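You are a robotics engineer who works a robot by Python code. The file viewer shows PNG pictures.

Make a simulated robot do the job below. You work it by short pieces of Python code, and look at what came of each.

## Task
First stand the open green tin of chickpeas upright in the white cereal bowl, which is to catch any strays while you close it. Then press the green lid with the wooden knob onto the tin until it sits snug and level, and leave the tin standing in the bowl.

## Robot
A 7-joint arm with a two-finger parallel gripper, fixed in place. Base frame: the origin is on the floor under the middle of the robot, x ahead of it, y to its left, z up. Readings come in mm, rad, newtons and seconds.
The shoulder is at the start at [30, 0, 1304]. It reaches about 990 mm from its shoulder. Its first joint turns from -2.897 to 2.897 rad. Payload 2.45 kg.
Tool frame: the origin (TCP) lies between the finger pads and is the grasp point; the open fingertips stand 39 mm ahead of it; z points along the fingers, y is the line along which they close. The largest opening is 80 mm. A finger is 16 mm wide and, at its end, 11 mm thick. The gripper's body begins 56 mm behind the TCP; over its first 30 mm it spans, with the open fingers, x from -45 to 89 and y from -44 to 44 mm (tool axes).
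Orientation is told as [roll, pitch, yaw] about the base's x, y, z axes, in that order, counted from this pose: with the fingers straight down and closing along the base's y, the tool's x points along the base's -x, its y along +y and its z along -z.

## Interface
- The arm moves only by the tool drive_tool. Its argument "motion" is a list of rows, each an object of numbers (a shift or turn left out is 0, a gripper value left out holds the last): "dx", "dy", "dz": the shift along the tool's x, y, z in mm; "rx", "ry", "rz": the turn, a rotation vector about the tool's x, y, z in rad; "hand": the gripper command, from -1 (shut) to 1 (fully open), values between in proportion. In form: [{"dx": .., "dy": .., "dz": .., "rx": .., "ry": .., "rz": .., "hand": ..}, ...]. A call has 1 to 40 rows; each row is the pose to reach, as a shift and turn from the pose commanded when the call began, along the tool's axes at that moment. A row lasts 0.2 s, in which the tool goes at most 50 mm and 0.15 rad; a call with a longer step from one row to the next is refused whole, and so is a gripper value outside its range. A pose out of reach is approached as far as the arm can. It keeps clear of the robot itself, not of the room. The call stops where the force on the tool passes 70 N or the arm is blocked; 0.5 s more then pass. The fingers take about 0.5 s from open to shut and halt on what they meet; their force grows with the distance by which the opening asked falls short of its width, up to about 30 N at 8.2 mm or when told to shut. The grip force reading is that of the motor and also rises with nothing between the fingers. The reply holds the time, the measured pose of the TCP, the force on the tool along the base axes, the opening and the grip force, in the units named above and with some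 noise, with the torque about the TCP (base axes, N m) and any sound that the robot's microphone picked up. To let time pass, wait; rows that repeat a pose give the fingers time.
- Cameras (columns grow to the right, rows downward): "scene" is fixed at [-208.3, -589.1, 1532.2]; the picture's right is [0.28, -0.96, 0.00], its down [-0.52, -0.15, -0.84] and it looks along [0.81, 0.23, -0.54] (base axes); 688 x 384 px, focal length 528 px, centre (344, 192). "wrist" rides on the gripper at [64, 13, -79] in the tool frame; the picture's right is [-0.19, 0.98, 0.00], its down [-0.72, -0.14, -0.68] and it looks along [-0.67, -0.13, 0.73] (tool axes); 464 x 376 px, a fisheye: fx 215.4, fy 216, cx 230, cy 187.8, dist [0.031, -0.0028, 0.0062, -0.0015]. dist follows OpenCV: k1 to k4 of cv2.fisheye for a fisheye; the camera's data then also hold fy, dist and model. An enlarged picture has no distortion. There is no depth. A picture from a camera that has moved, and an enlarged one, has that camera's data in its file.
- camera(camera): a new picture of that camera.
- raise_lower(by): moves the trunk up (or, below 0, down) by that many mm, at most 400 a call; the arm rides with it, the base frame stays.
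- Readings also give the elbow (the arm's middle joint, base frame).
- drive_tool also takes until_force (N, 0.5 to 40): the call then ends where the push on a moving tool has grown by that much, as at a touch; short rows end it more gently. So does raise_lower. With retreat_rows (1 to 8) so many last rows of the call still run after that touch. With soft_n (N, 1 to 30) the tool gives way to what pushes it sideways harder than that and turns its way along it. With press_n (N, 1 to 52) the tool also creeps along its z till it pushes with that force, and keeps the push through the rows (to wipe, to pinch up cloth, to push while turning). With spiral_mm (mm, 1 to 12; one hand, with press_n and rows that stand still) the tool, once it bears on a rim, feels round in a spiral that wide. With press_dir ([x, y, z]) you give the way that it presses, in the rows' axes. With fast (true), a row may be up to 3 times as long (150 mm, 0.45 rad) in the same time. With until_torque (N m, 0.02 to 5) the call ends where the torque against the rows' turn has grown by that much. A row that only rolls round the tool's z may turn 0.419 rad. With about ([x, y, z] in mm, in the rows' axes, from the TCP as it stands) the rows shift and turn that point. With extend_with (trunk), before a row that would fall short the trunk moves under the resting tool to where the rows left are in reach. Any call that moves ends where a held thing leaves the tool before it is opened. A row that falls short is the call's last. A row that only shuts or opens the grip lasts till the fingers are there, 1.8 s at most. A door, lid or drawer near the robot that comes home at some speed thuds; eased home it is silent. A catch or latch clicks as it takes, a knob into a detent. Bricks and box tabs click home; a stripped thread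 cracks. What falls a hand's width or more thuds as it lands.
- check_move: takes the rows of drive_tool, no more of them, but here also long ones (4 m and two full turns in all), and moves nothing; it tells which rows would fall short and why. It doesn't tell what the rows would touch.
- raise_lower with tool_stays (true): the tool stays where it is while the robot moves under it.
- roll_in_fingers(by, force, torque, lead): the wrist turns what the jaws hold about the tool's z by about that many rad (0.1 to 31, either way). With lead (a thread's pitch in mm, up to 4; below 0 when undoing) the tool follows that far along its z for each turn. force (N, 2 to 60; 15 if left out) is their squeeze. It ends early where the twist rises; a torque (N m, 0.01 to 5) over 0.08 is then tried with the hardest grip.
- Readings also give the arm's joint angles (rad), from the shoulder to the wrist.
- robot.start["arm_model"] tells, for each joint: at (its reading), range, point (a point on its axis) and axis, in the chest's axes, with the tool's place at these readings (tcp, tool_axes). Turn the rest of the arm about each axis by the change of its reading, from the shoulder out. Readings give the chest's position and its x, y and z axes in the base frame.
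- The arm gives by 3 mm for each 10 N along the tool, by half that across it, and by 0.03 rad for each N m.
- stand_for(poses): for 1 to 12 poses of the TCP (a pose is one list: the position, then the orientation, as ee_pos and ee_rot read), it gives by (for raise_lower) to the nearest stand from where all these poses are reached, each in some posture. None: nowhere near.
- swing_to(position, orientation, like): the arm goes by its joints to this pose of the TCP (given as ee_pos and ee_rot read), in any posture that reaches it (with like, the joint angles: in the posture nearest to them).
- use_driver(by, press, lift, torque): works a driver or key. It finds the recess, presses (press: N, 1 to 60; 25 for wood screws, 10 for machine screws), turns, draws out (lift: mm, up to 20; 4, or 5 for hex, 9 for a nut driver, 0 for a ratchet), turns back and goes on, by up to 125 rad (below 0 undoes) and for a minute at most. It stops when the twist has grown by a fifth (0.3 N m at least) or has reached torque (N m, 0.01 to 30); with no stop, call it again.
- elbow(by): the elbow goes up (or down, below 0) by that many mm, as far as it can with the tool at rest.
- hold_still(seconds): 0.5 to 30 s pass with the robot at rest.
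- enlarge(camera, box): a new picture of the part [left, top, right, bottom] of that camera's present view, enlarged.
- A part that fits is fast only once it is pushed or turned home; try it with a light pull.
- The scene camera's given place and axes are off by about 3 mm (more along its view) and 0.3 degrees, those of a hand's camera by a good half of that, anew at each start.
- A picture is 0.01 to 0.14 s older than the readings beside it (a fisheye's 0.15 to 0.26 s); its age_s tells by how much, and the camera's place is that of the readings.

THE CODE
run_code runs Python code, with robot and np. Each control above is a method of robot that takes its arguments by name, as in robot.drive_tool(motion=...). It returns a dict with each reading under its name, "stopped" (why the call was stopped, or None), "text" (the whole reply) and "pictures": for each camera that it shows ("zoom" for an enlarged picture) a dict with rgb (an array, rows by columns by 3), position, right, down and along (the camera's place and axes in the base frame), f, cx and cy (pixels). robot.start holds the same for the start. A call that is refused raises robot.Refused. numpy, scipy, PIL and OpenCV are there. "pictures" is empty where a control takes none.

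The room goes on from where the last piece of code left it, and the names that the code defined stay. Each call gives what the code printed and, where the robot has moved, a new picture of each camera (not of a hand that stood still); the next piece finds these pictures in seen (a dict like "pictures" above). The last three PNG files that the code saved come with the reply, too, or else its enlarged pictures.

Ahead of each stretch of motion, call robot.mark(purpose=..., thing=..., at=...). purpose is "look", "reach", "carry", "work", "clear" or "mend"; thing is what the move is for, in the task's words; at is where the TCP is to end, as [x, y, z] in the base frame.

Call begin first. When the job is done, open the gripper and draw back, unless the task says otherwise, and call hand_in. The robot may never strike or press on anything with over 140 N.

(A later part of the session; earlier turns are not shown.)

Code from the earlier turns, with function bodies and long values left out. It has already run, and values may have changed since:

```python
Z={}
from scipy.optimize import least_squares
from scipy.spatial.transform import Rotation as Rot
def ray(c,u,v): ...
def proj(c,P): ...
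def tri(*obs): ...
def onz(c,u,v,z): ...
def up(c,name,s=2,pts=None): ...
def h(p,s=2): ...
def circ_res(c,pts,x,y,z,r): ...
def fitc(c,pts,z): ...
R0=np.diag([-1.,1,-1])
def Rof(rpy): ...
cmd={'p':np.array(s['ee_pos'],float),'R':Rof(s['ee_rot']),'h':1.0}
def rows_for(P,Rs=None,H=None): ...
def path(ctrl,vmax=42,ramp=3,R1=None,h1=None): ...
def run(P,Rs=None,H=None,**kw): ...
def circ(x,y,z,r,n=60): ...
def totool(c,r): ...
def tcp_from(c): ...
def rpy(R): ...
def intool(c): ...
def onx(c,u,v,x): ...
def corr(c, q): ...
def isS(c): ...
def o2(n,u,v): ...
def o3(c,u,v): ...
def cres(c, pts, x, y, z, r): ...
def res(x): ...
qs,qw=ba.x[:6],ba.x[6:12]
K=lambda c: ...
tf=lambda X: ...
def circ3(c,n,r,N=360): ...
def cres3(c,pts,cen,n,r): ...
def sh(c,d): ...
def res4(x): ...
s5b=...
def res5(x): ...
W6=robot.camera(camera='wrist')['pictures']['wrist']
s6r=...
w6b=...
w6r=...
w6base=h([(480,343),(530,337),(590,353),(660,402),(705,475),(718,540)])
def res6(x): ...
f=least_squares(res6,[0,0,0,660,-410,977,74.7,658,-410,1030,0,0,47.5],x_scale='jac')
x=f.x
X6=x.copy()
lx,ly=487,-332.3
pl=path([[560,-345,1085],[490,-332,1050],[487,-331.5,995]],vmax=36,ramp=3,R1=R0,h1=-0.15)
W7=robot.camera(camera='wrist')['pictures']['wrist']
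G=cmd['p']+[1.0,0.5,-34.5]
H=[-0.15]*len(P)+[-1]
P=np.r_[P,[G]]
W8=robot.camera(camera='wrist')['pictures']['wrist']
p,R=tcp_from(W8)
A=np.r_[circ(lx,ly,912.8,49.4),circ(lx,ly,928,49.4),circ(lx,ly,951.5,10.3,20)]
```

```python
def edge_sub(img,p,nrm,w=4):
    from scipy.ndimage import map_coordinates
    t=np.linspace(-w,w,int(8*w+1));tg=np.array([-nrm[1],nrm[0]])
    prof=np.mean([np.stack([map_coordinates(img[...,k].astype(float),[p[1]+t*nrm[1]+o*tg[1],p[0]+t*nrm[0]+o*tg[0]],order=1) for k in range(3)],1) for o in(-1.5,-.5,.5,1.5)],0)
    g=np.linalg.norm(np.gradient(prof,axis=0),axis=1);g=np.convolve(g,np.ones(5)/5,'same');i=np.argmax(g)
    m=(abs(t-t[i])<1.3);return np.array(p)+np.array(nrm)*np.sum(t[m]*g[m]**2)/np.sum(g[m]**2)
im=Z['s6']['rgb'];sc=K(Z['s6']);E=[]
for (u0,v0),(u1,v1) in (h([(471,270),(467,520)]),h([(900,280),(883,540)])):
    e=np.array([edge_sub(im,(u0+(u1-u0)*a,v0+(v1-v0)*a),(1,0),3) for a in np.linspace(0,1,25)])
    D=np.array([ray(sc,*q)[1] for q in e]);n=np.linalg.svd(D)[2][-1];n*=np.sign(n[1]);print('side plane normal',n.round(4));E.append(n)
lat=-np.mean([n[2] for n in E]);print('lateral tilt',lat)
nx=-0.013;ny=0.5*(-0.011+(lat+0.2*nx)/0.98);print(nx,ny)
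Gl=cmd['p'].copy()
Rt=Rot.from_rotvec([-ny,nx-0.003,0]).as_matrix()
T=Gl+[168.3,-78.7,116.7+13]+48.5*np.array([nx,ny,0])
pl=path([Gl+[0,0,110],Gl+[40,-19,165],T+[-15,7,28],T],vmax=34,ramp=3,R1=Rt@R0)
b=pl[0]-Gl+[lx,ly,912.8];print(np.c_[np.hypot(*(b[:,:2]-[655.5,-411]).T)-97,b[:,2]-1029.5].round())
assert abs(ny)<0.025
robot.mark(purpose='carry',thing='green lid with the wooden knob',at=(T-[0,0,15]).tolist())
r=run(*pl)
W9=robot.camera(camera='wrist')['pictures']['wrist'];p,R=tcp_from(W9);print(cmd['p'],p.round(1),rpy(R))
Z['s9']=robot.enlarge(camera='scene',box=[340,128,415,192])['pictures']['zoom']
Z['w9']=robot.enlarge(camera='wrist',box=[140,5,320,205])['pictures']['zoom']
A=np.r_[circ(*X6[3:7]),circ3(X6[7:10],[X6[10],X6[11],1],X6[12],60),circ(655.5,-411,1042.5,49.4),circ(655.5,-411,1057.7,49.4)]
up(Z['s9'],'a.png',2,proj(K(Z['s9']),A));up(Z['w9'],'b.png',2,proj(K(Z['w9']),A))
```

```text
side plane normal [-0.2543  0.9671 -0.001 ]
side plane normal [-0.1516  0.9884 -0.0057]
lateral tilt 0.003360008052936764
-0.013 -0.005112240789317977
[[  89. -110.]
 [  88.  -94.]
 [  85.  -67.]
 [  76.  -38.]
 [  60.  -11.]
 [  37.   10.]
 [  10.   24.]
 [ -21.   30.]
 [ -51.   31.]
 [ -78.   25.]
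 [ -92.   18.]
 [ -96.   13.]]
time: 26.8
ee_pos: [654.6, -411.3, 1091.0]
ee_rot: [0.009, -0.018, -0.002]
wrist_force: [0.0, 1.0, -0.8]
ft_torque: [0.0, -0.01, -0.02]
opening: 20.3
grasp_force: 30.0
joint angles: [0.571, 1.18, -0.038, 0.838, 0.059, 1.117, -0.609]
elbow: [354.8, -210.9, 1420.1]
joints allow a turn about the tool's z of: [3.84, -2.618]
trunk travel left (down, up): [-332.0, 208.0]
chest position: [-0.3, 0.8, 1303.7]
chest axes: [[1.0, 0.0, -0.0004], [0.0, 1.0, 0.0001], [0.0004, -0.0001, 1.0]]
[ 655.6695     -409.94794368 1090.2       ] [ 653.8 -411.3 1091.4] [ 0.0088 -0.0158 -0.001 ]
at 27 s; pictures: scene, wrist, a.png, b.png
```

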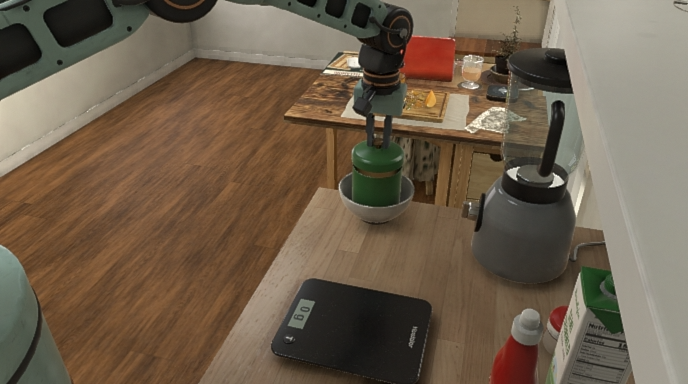

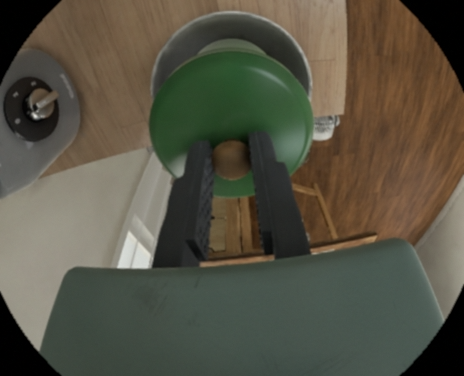

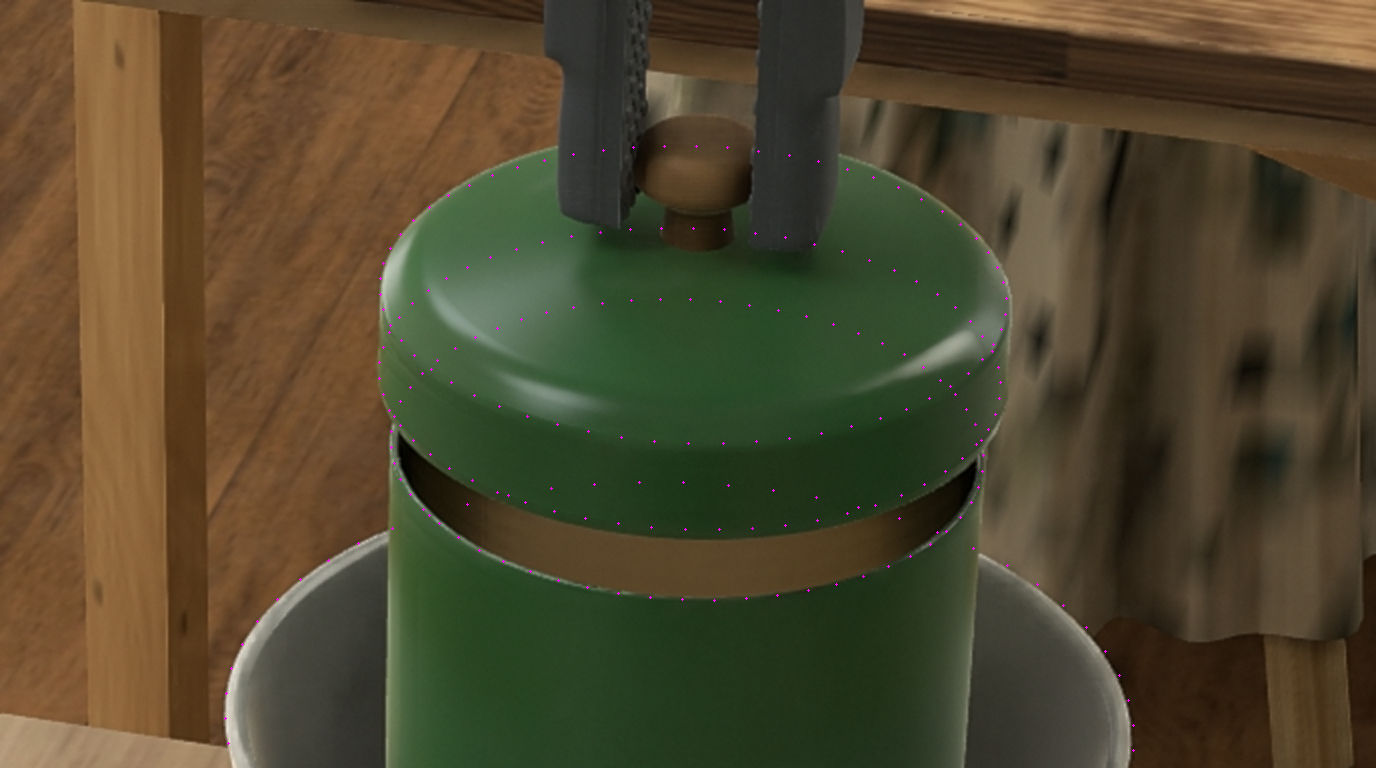

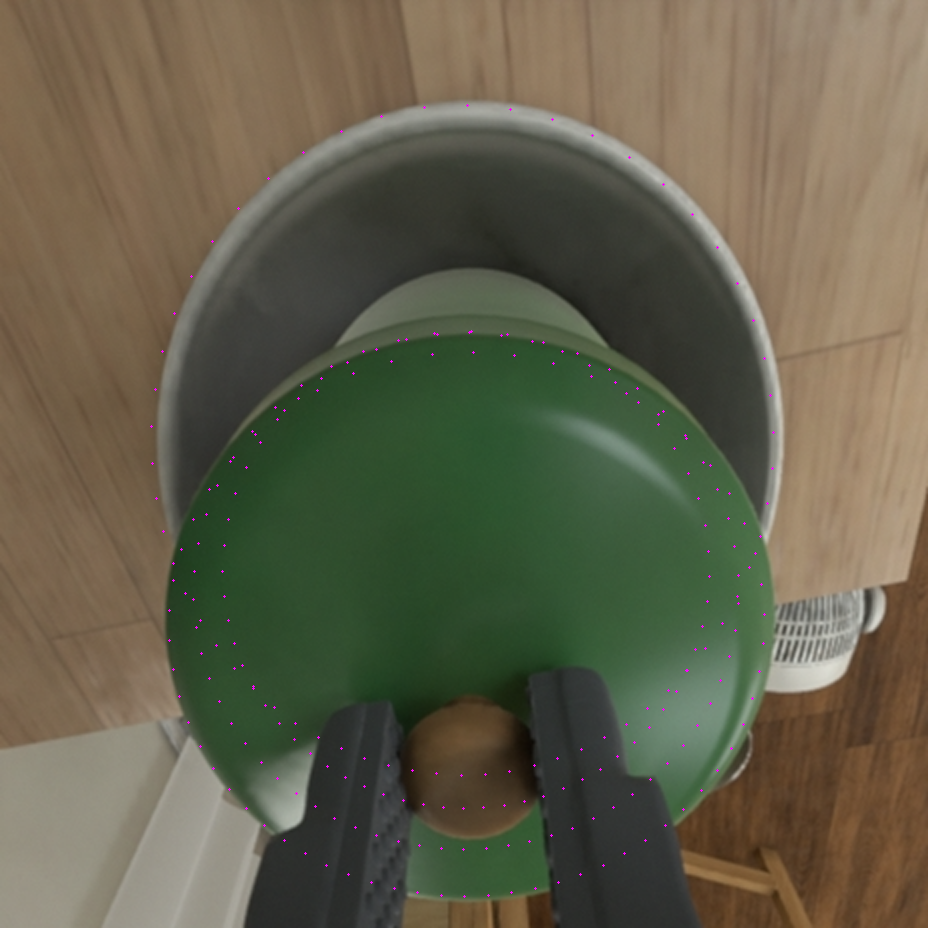

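```python
w9b=h([(175,535),(158,440),(170,335),(225,222),(310,146),(400,109),(470,100),(560,113),(650,156),(725,235),(770,330),(784,440),(767,535)])
w9tb=h([(345,336),(380,298),(420,276),(470,268),(520,275),(565,300),(600,335)])
w9lb=h([(290,378),(340,346),(400,323),(470,315),(540,323),(600,344),(660,384)])
w9lt=h([(185,515),(166,610),(180,700),(215,772),(262,826),(430,897),(480,900),(540,894),(700,803),(755,715),(775,610),(755,512),(470,333),(380,348),(560,347)])
s9lb=h([(381,385),(400,432),(460,482),(560,521),(700,540),(830,527),(930,492),(985,447),(1005,405)])
w8lb=h([(240,167),(300,122),(380,88),(470,76),(560,86),(650,122),(720,176)])
w8lt=h([(130,300),(97,440),(115,565),(165,660),(215,712),(400,791),(470,799),(565,786),(740,690),(810,595),(848,440),(815,300),(470,100),(370,114),(570,112)])
def res9(x):
    d=x[:3];L=x[3:6];n=np.array([x[6],x[7],1]);rl,rl2,hl=x[8:11];L8=x[11:14]
    w=sh(K(Z['w9']),d);sc=K(Z['s9']);nt=np.array([X6[10],X6[11],1]);w8=K(Z['w8']);ez=np.array([0,0,1.])
    return np.r_[(d-[0,-2,-1.5])/1.5,cres3(w,w9b,X6[3:6],ez,X6[6])/2,cres3(w,w9tb,X6[7:10]-97.8*nt,nt,X6[12])/2,
      cres3(w,w9lb,L,n,rl)/2,cres3(w,w9lt,L+hl*n,n,rl2)/2,cres3(sc,s9lb,L,n,rl)/.3,
      cres3(w8,w8lb,L8,ez,rl)/2,cres3(w8,w8lt,L8+hl*ez,ez,rl2)/2,(rl-49.4)/.3,(x[6]+.012)/.01,(x[7]+.007)/.01]
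f=least_squares(res9,[0,0,0,655,-411,1042,0,0,49.4,49.4,15,487,-330,913],x_scale='jac');print(f.x.round(3),np.std(f.fun))
L=f.x[3:6];print('rim - lid',(X6[7:10]-L).round(2))
```

```text
[   0.367   -1.957   -0.673  654.296 -411.974 1042.449   -0.018   -0.003   49.594   49.431   16.853  488.022 -329.469  913.547] 0.7242084889061189
rim - lid [  1.24   0.96 -13.  ]
at 27 s; pictures: none, as the robot has not moved
```

```python
Hov=cmd['p'].copy();Rl=cmd['R'].copy();ax=Rl[:,2];p9=tcp_from(W9)[0]
dz=np.r_[2,4.5,7,np.arange(9,33,1.5)]
P=[Hov+np.array([1.3,1.0,0])*min(1,d/4.5)+ax*d for d in dz]
r=run(P,until_force=5)
def look(tag):
    W=robot.camera(camera='wrist')['pictures']['wrist'];p,R=tcp_from(W);print('moved',(p-p9).round(1),rpy(R))
    Z['s'+tag]=robot.enlarge(camera='scene',box=[340,135,415,199])['pictures']['zoom']
    Z['w'+tag]=robot.enlarge(camera='wrist',box=[140,5,320,205])['pictures']['zoom']
    A=np.r_[circ(*X6[3:7]),circ3(X6[7:10],[X6[10],X6[11],1],X6[12],60)]
    up(Z['s'+tag],'a.png',2,proj(K(Z['s'+tag]),A));up(Z['w'+tag],'b.png',2)
look('10')
```

```text
time: 30.9
ee_pos: [655.9, -409.2, 1065.3]
ee_rot: [0.008, -0.014, -0.004]
wrist_force: [-1.7, 0.3, 0.2]
ft_torque: [-0.05, 0.13, -0.04]
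opening: 20.3
grasp_force: 30.0
joint angles: [0.567, 1.225, -0.038, 0.817, 0.058, 1.094, -0.604]
elbow: [361.2, -210.8, 1404.6]
joints allow a turn about the tool's z of: [3.84, -2.618]
trunk travel left (down, up): [-332.0, 208.0]
chest position: [-0.5, 0.7, 1303.7]
chest axes: [[1.0, 0.0, -0.0002], [0.0, 1.0, 0.0001], [0.0002, -0.0001, 1.0]]
heard: snap
stopped in row 18: the force on the tool changed by as much as was asked; the commanded pose now lies on the row's line, as far along as the tool got
moved [  3.8   2.  -26.2] [ 0.0099 -0.0131 -0.0023]
at 31 s; pictures: scene, wrist, a.png, b.png
```

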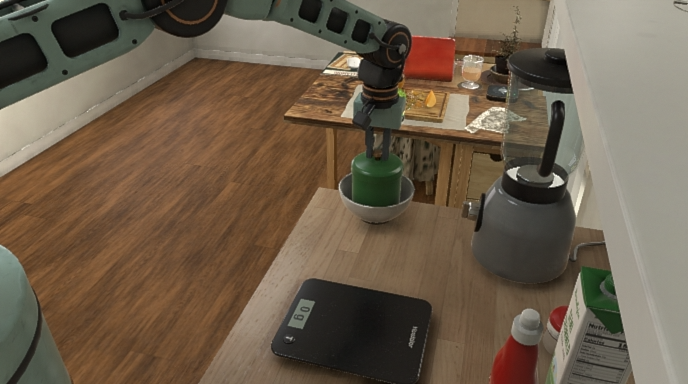

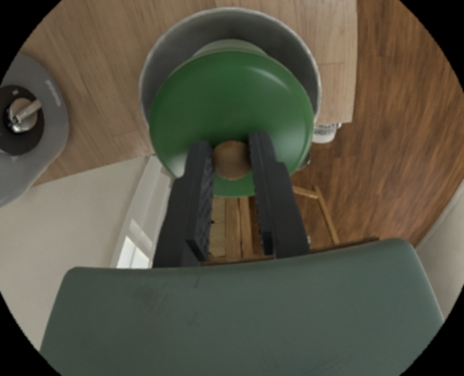

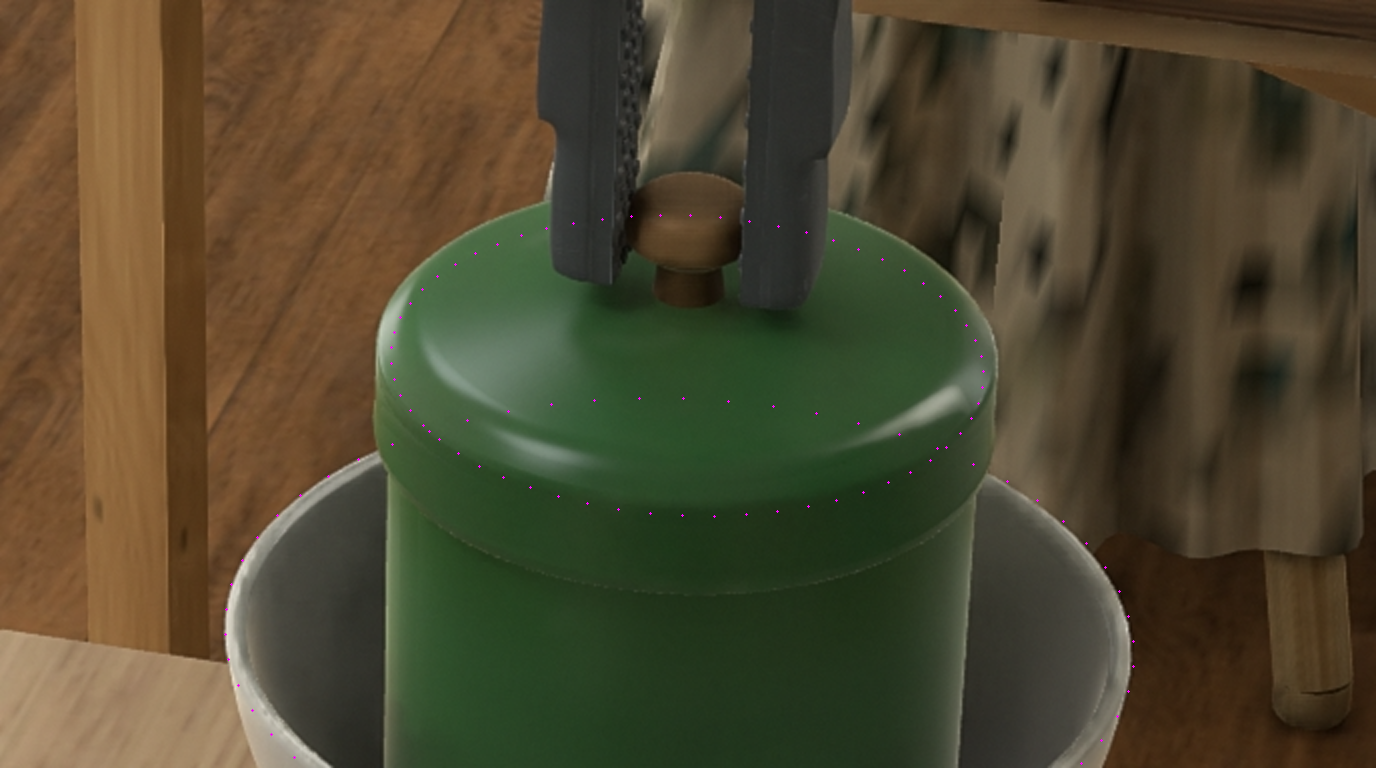

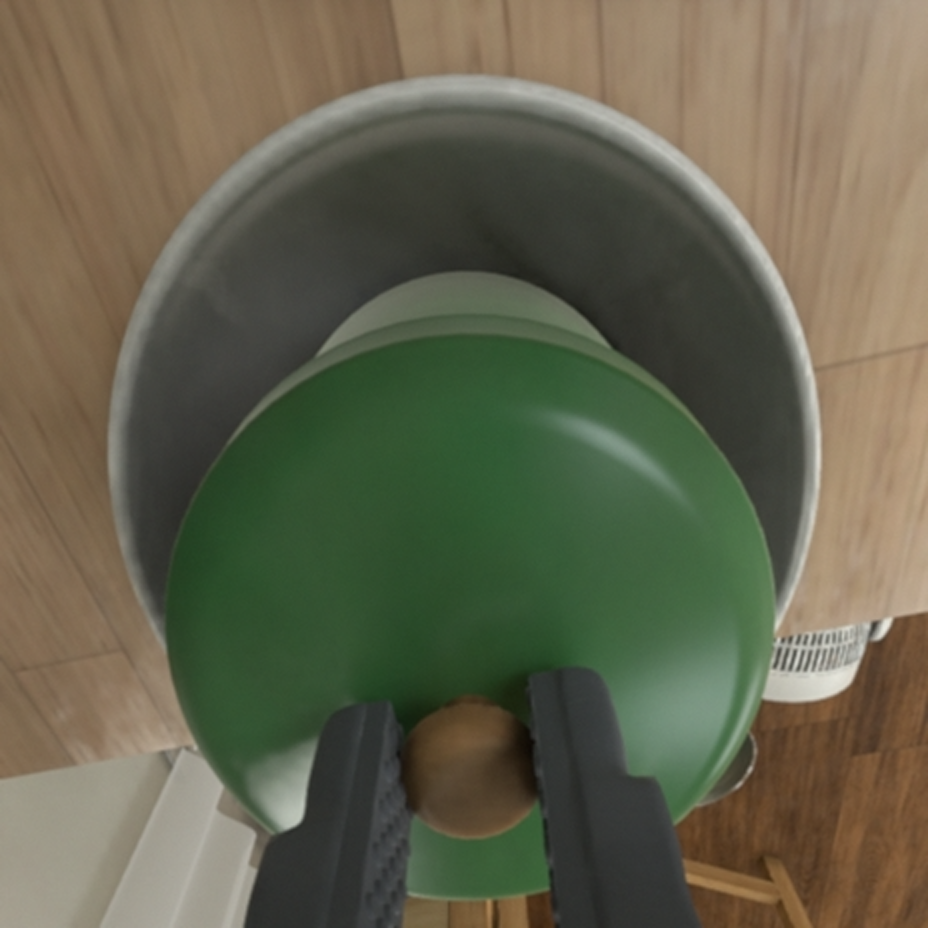

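```python
cmd['R']=Rl
robot.mark(purpose='work',thing='green lid with the wooden knob',at=[656,-409.5,1064])
r=run([cmd['p']+[-.6,-.2,0]]*4,press_n=25)
look('11')
```

```text
time: 31.9
ee_pos: [655.5, -409.4, 1065.0]
ee_rot: [0.007, -0.023, -0.002]
wrist_force: [-3.0, 0.4, 23.1]
mean force: [-2.64, 0.44, 16.16]
ft_torque: [0.09, 0.02, 0.01]
opening: 20.3
grasp_force: 30.0
joint angles: [0.571, 1.227, -0.037, 0.817, 0.059, 1.084, -0.607]
elbow: [360.9, -215.8, 1402.6]
joints allow a turn about the tool's z of: [3.84, -2.618]
trunk travel left (down, up): [-332.0, 208.0]
chest position: [-3.3, 0.9, 1304.3]
chest axes: [[1.0, 0.0, 0.0012], [0.0, 1.0, -0.0007], [-0.0012, 0.0007, 1.0]]
moved [  1.8   0.  -27.4] [ 0.0079 -0.0232 -0.0023]
at 32 s; pictures: scene, wrist, a.png, b.png
```

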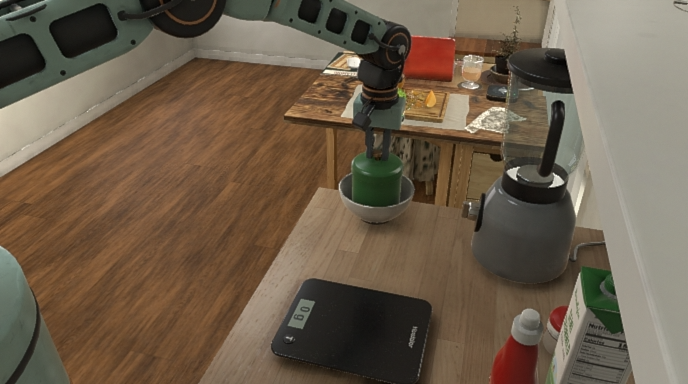

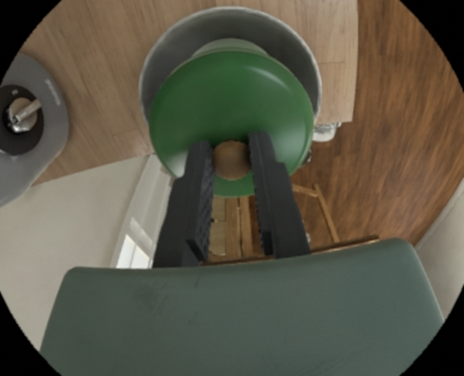

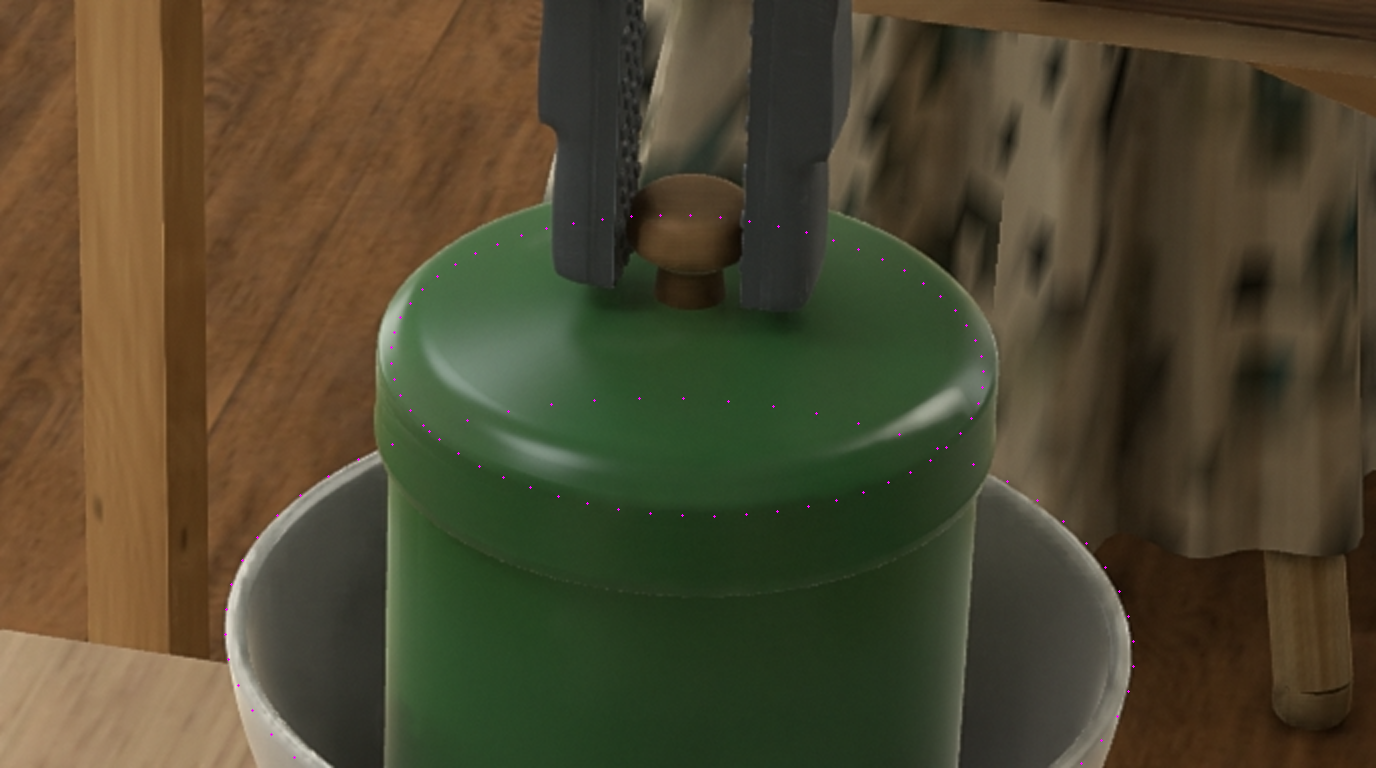

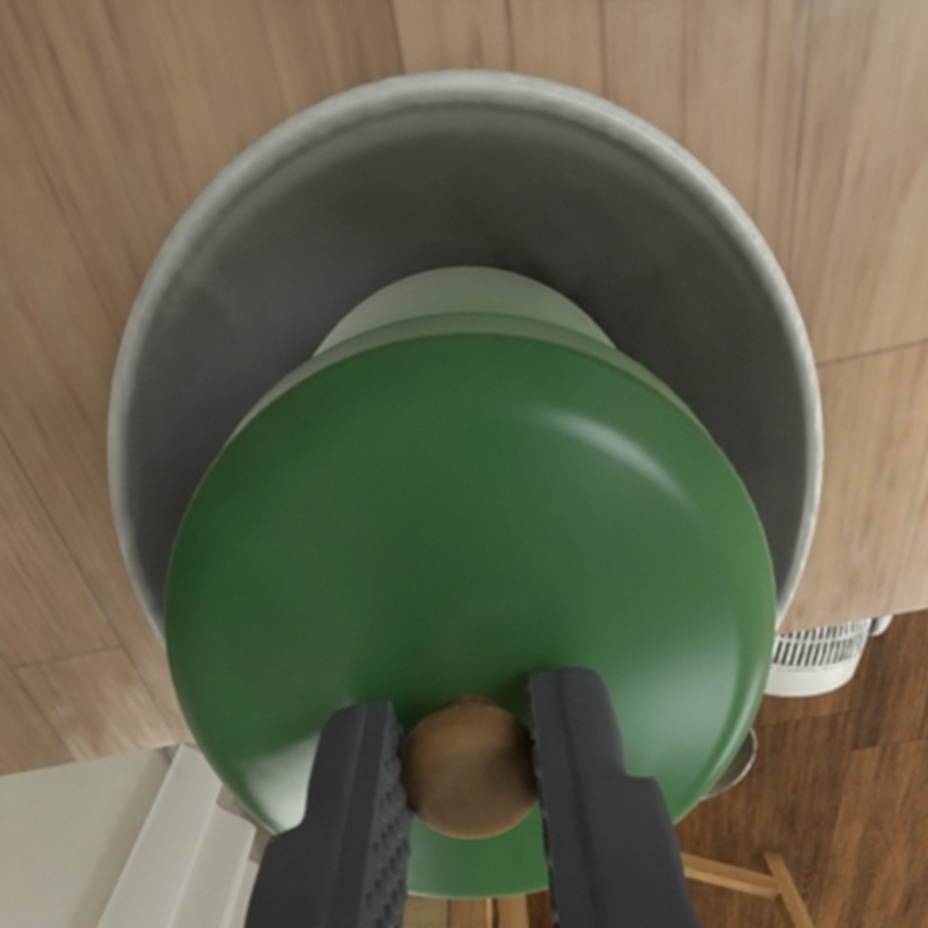

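```python
robot.mark(purpose='work',thing='green lid with the wooden knob',at=[655.5,-409.5,1068])
r=robot.drive_tool(motion=[{'dz':-d} for d in (3,6,8,9.5,11,11,11,11)]);print(r['text'])
look('12')
```

```text
time: 33.6
ee_pos: [655.9, -409.2, 1065.2]
ee_rot: [0.004, -0.019, -0.002]
wrist_force: [-1.1, 0.0, 4.1]
mean force: [-1.34, -0.93, 4.0]
ft_torque: [-0.11, -0.03, 0.01]
opening: 20.3
grasp_force: 29.8
joint angles: [0.569, 1.22, -0.038, 0.827, 0.058, 1.08, -0.606]
elbow: [361.3, -216.5, 1408.9]
joints allow a turn about the tool's z of: [3.84, -2.618]
trunk travel left (down, up): [-332.0, 208.0]
chest position: [0.1, -0.4, 1301.5]
chest axes: [[1.0, 0.0, 0.0], [0.0, 1.0, 0.0], [0.0, 0.0, 1.0]]
moved [  2.7   0.9 -26.9] [ 0.0067 -0.0206 -0.0023]
at 34 s; pictures: scene, wrist, a.png, b.png
```

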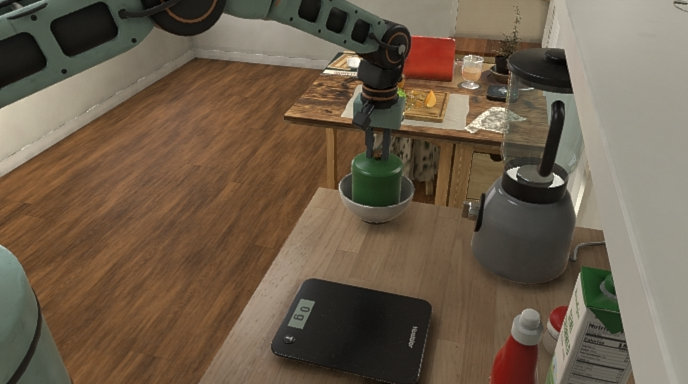

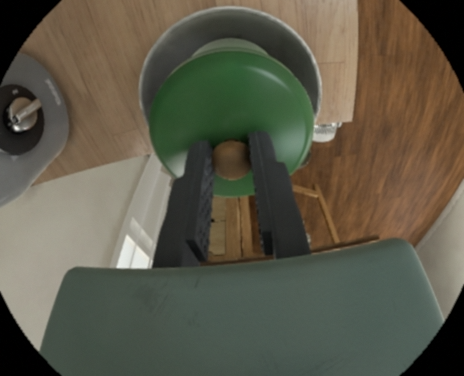

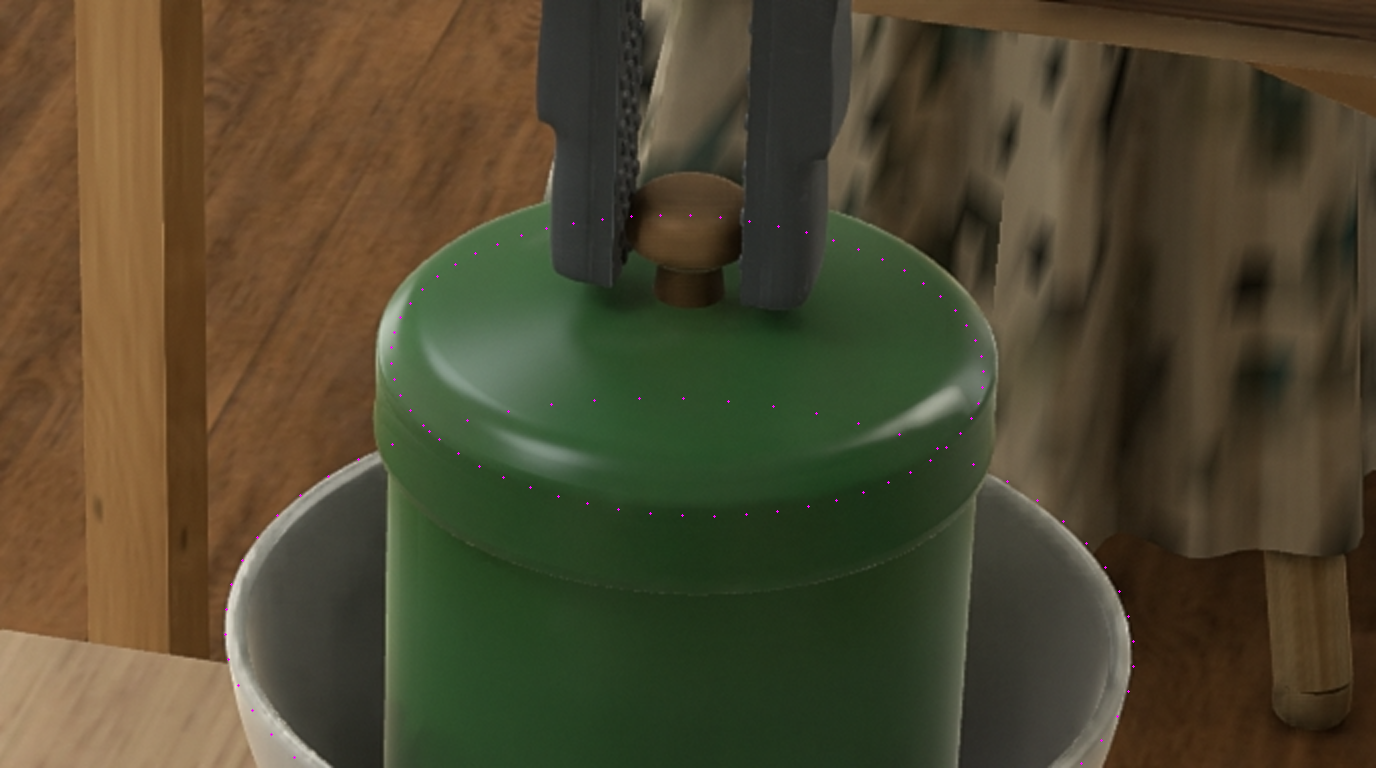

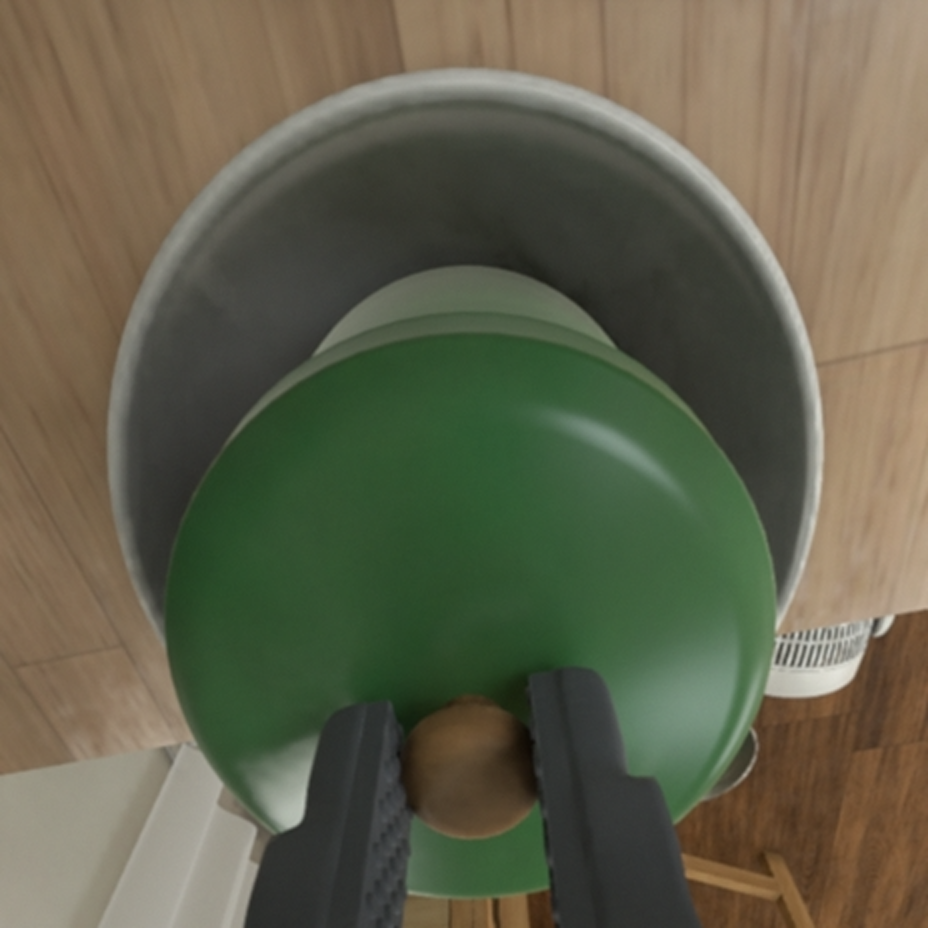

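```python
r=robot.drive_tool(motion=[{'dz':-d} for d in (2,4,6,6,6)]);print(r['text'])
look('13')
```

```text
time: 35.2
ee_pos: [656.5, -409.9, 1068.4]
ee_rot: [0.008, -0.018, -0.001]
wrist_force: [-0.2, 0.5, -1.1]
mean force: [-0.05, -0.1, -0.54]
ft_torque: [0.0, 0.02, -0.01]
opening: 20.3
grasp_force: 30.0
joint angles: [0.569, 1.218, -0.037, 0.822, 0.058, 1.093, -0.606]
elbow: [361.4, -218.0, 1408.8]
joints allow a turn about the tool's z of: [3.84, -2.618]
trunk travel left (down, up): [-332.0, 208.0]
chest position: [0.4, -0.5, 1301.5]
chest axes: [[1.0, 0.0, -0.0003], [0.0, 1.0, 0.0001], [0.0003, -0.0001, 1.0]]
heard: pop
moved [  3.1   2.1 -22.6] [ 0.0088 -0.0149 -0.0012]
at 35 s; pictures: scene, wrist, a.png, b.png
```

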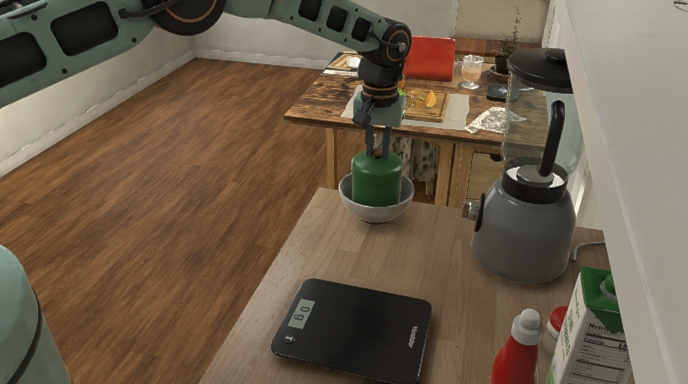

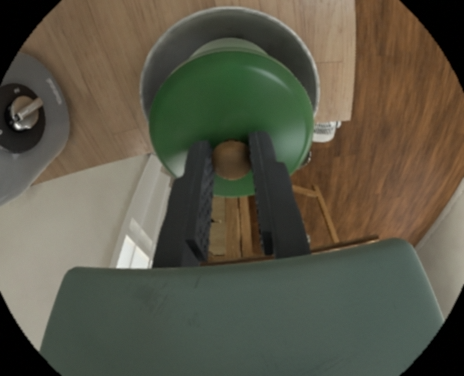

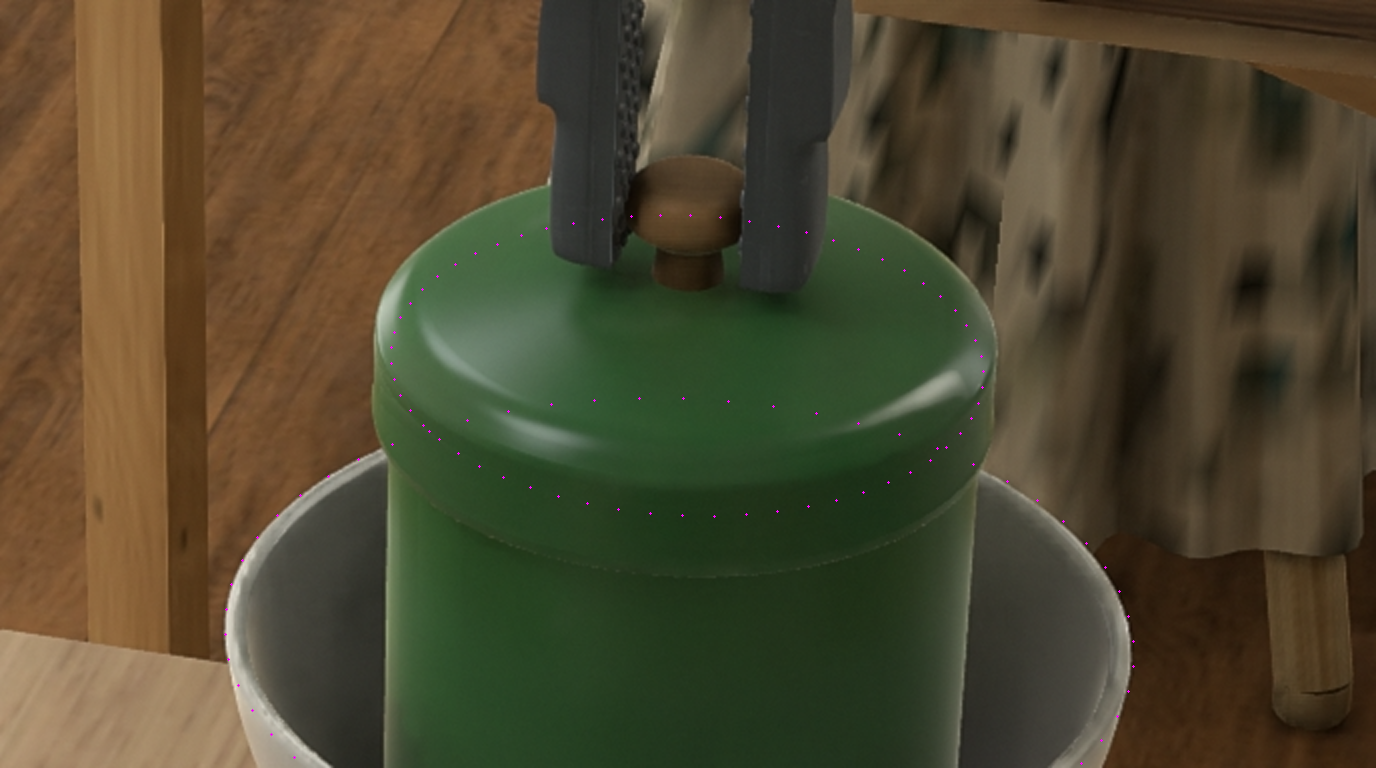

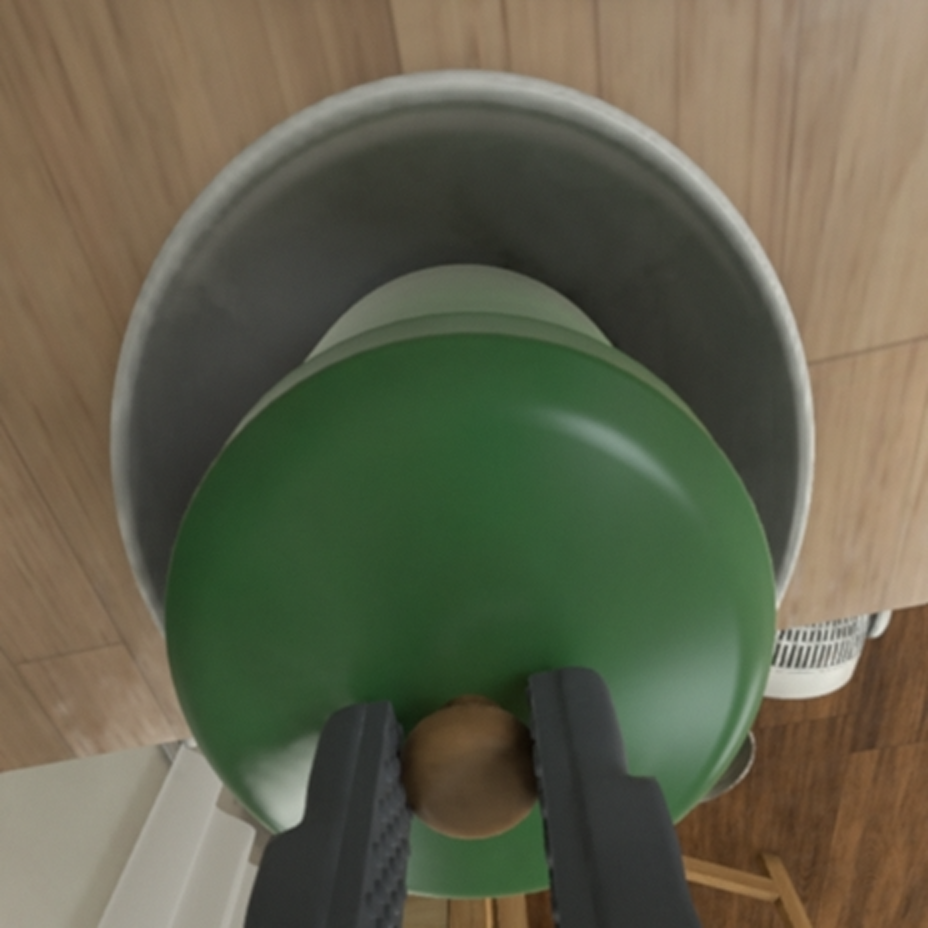

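```python
robot.mark(purpose='mend',thing='green lid with the wooden knob',at=[656,-409.8,1084])
r=robot.drive_tool(motion=[{'dz':-d} for d in (4,11,16)]);print(r['text'])
look('14')
```

```text
time: 36.2
ee_pos: [655.4, -408.7, 1083.0]
ee_rot: [0.01, -0.018, -0.001]
wrist_force: [-1.0, 0.2, -0.4]
ft_torque: [0.0, -0.03, 0.0]
opening: 20.3
grasp_force: 29.6
joint angles: [0.569, 1.194, -0.037, 0.829, 0.058, 1.112, -0.606]
elbow: [358.4, -213.8, 1416.7]
joints allow a turn about the tool's z of: [3.84, -2.618]
trunk travel left (down, up): [-332.0, 208.0]
chest position: [0.5, -0.5, 1301.5]
chest axes: [[1.0, 0.0, -0.0004], [0.0, 1.0, 0.0001], [0.0004, -0.0001, 1.0]]
moved [ 2.5  1.9 -7.6] [ 0.0115 -0.0162 -0.0025]
at 36 s; pictures: scene, wrist, a.png, b.png
```

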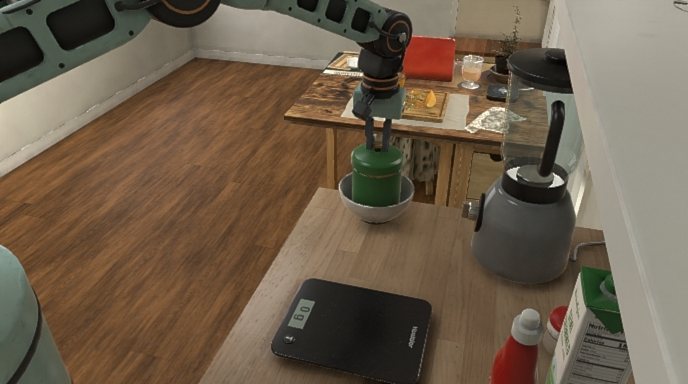

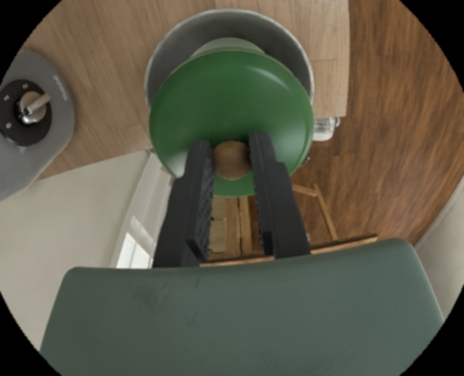

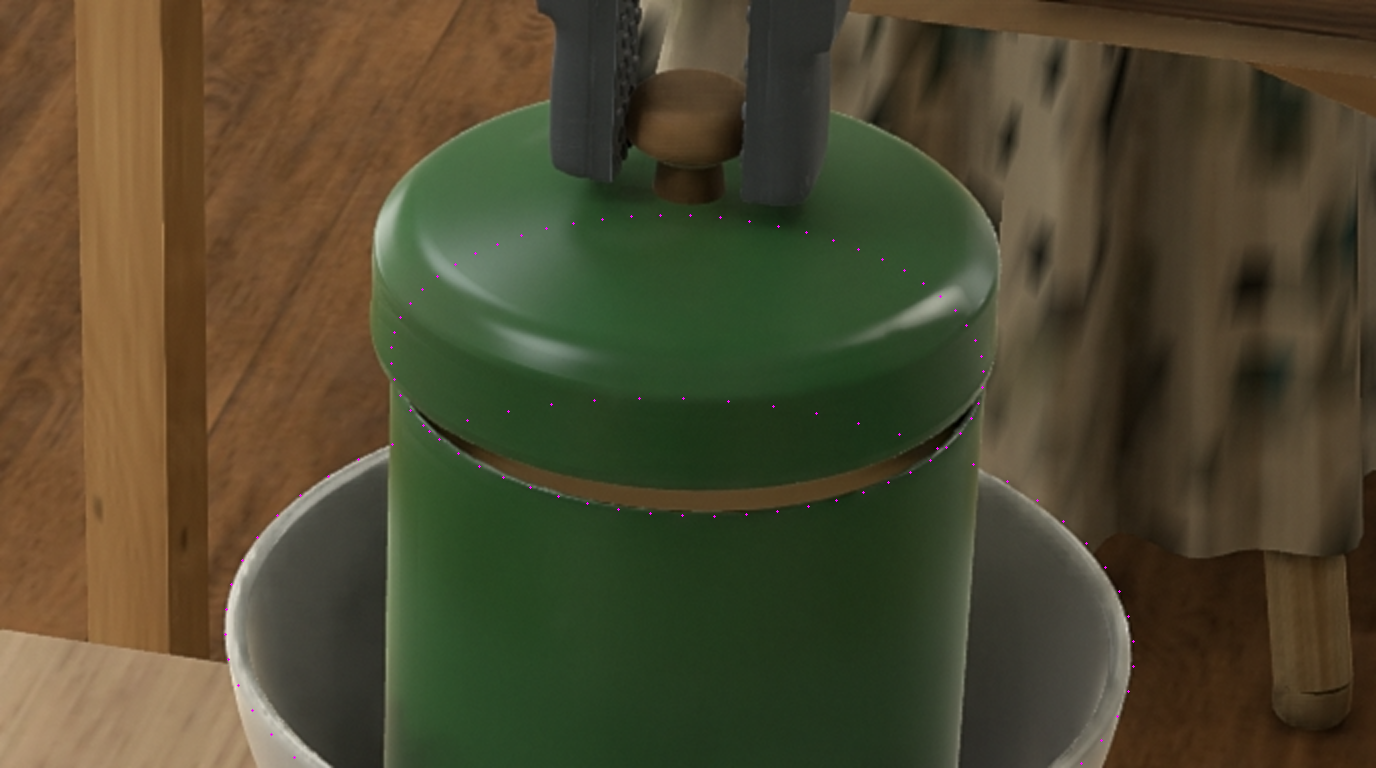

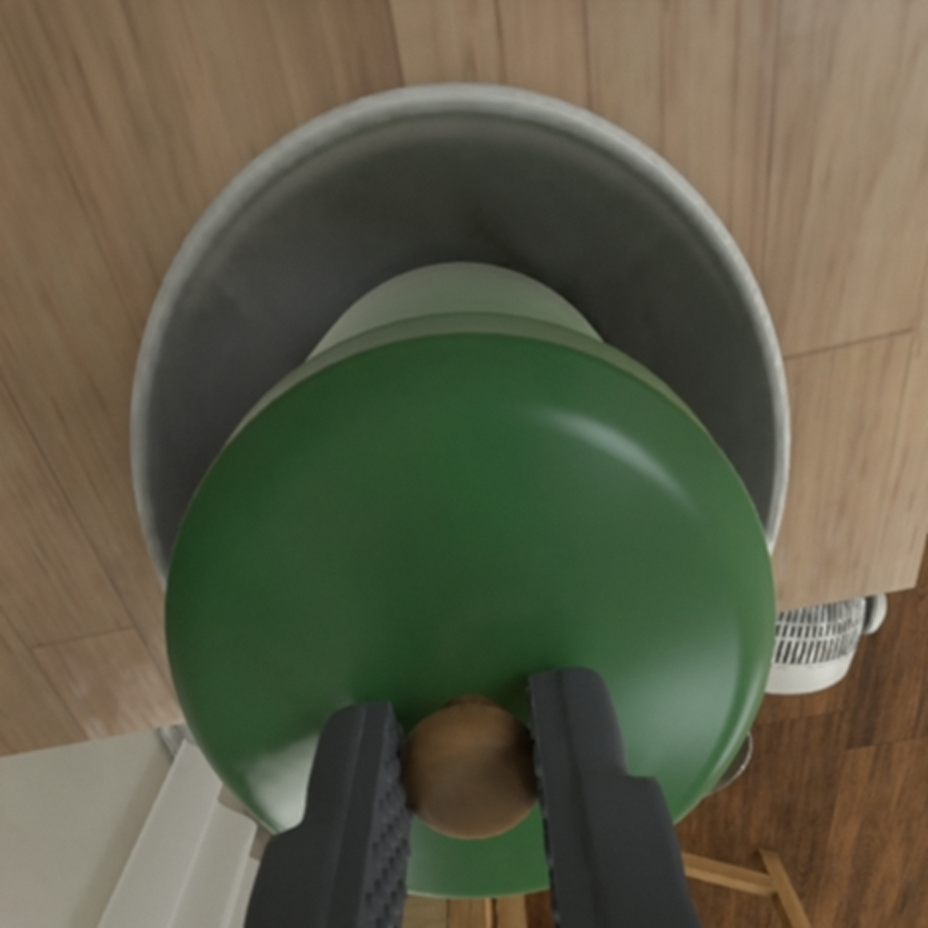

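```python
robot.mark(purpose='work',thing='green lid with the wooden knob',at=[655.8,-409.5,1064.5])
dz=np.r_[1.5,3,4.5,6,9,12,15,np.arange(16.5,28,1.5)]
r=robot.drive_tool(motion=[{'dz':float(d),'dy':-0.6*min(1,d/3),'dx':0.5*min(1,d/3)} for d in dz],until_force=5);print(r['text'])
if r['ee_pos'][2]<1068:
    r=robot.drive_tool(motion=[{'dz':0}]*5,press_n=35);print(r['text'])
look('15')
```

```text
time: 39.4
ee_pos: [655.6, -409.4, 1065.2]
ee_rot: [0.008, -0.019, -0.001]
wrist_force: [0.4, 0.5, -0.7]
ft_torque: [-0.06, -0.04, 0.0]
opening: 20.3
grasp_force: 29.8
joint angles: [0.571, 1.222, -0.035, 0.824, 0.058, 1.086, -0.607]
elbow: [362.4, -215.8, 1404.4]
joints allow a turn about the tool's z of: [3.84, -2.618]
trunk travel left (down, up): [-332.0, 208.0]
chest position: [0.5, -0.5, 1301.5]
chest axes: [[1.0, 0.0, -0.0004], [0.0, 1.0, 0.0001], [0.0004, -0.0001, 1.0]]
heard: snap
stopped in row 14: the force on the tool changed by as much as was asked; the commanded pose now lies on the row's line, as far along as the tool got
time: 40.8
ee_pos: [656.6, -409.4, 1063.9]
ee_rot: [0.003, -0.03, -0.002]
wrist_force: [-3.9, 1.2, 32.7]
mean force: [-1.76, 0.06, 18.66]
ft_torque: [0.02, -0.04, 0.0]
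opening: 20.3
grasp_force: 29.8
joint angles: [0.571, 1.229, -0.035, 0.817, 0.058, 1.075, -0.607]
elbow: [365.2, -215.6, 1403.2]
joints allow a turn about the tool's z of: [3.84, -2.618]
trunk travel left (down, up): [-332.0, 208.0]
chest position: [-2.2, 2.3, 1303.8]
chest axes: [[1.0, 0.0, 0.0019], [0.0, 1.0, -0.0012], [-0.0019, 0.0012, 1.0]]
moved [  3.4   0.9 -26.5] [ 0.0015 -0.0291 -0.0021]
at 41 s; pictures: scene, wrist, a.png, b.png
```

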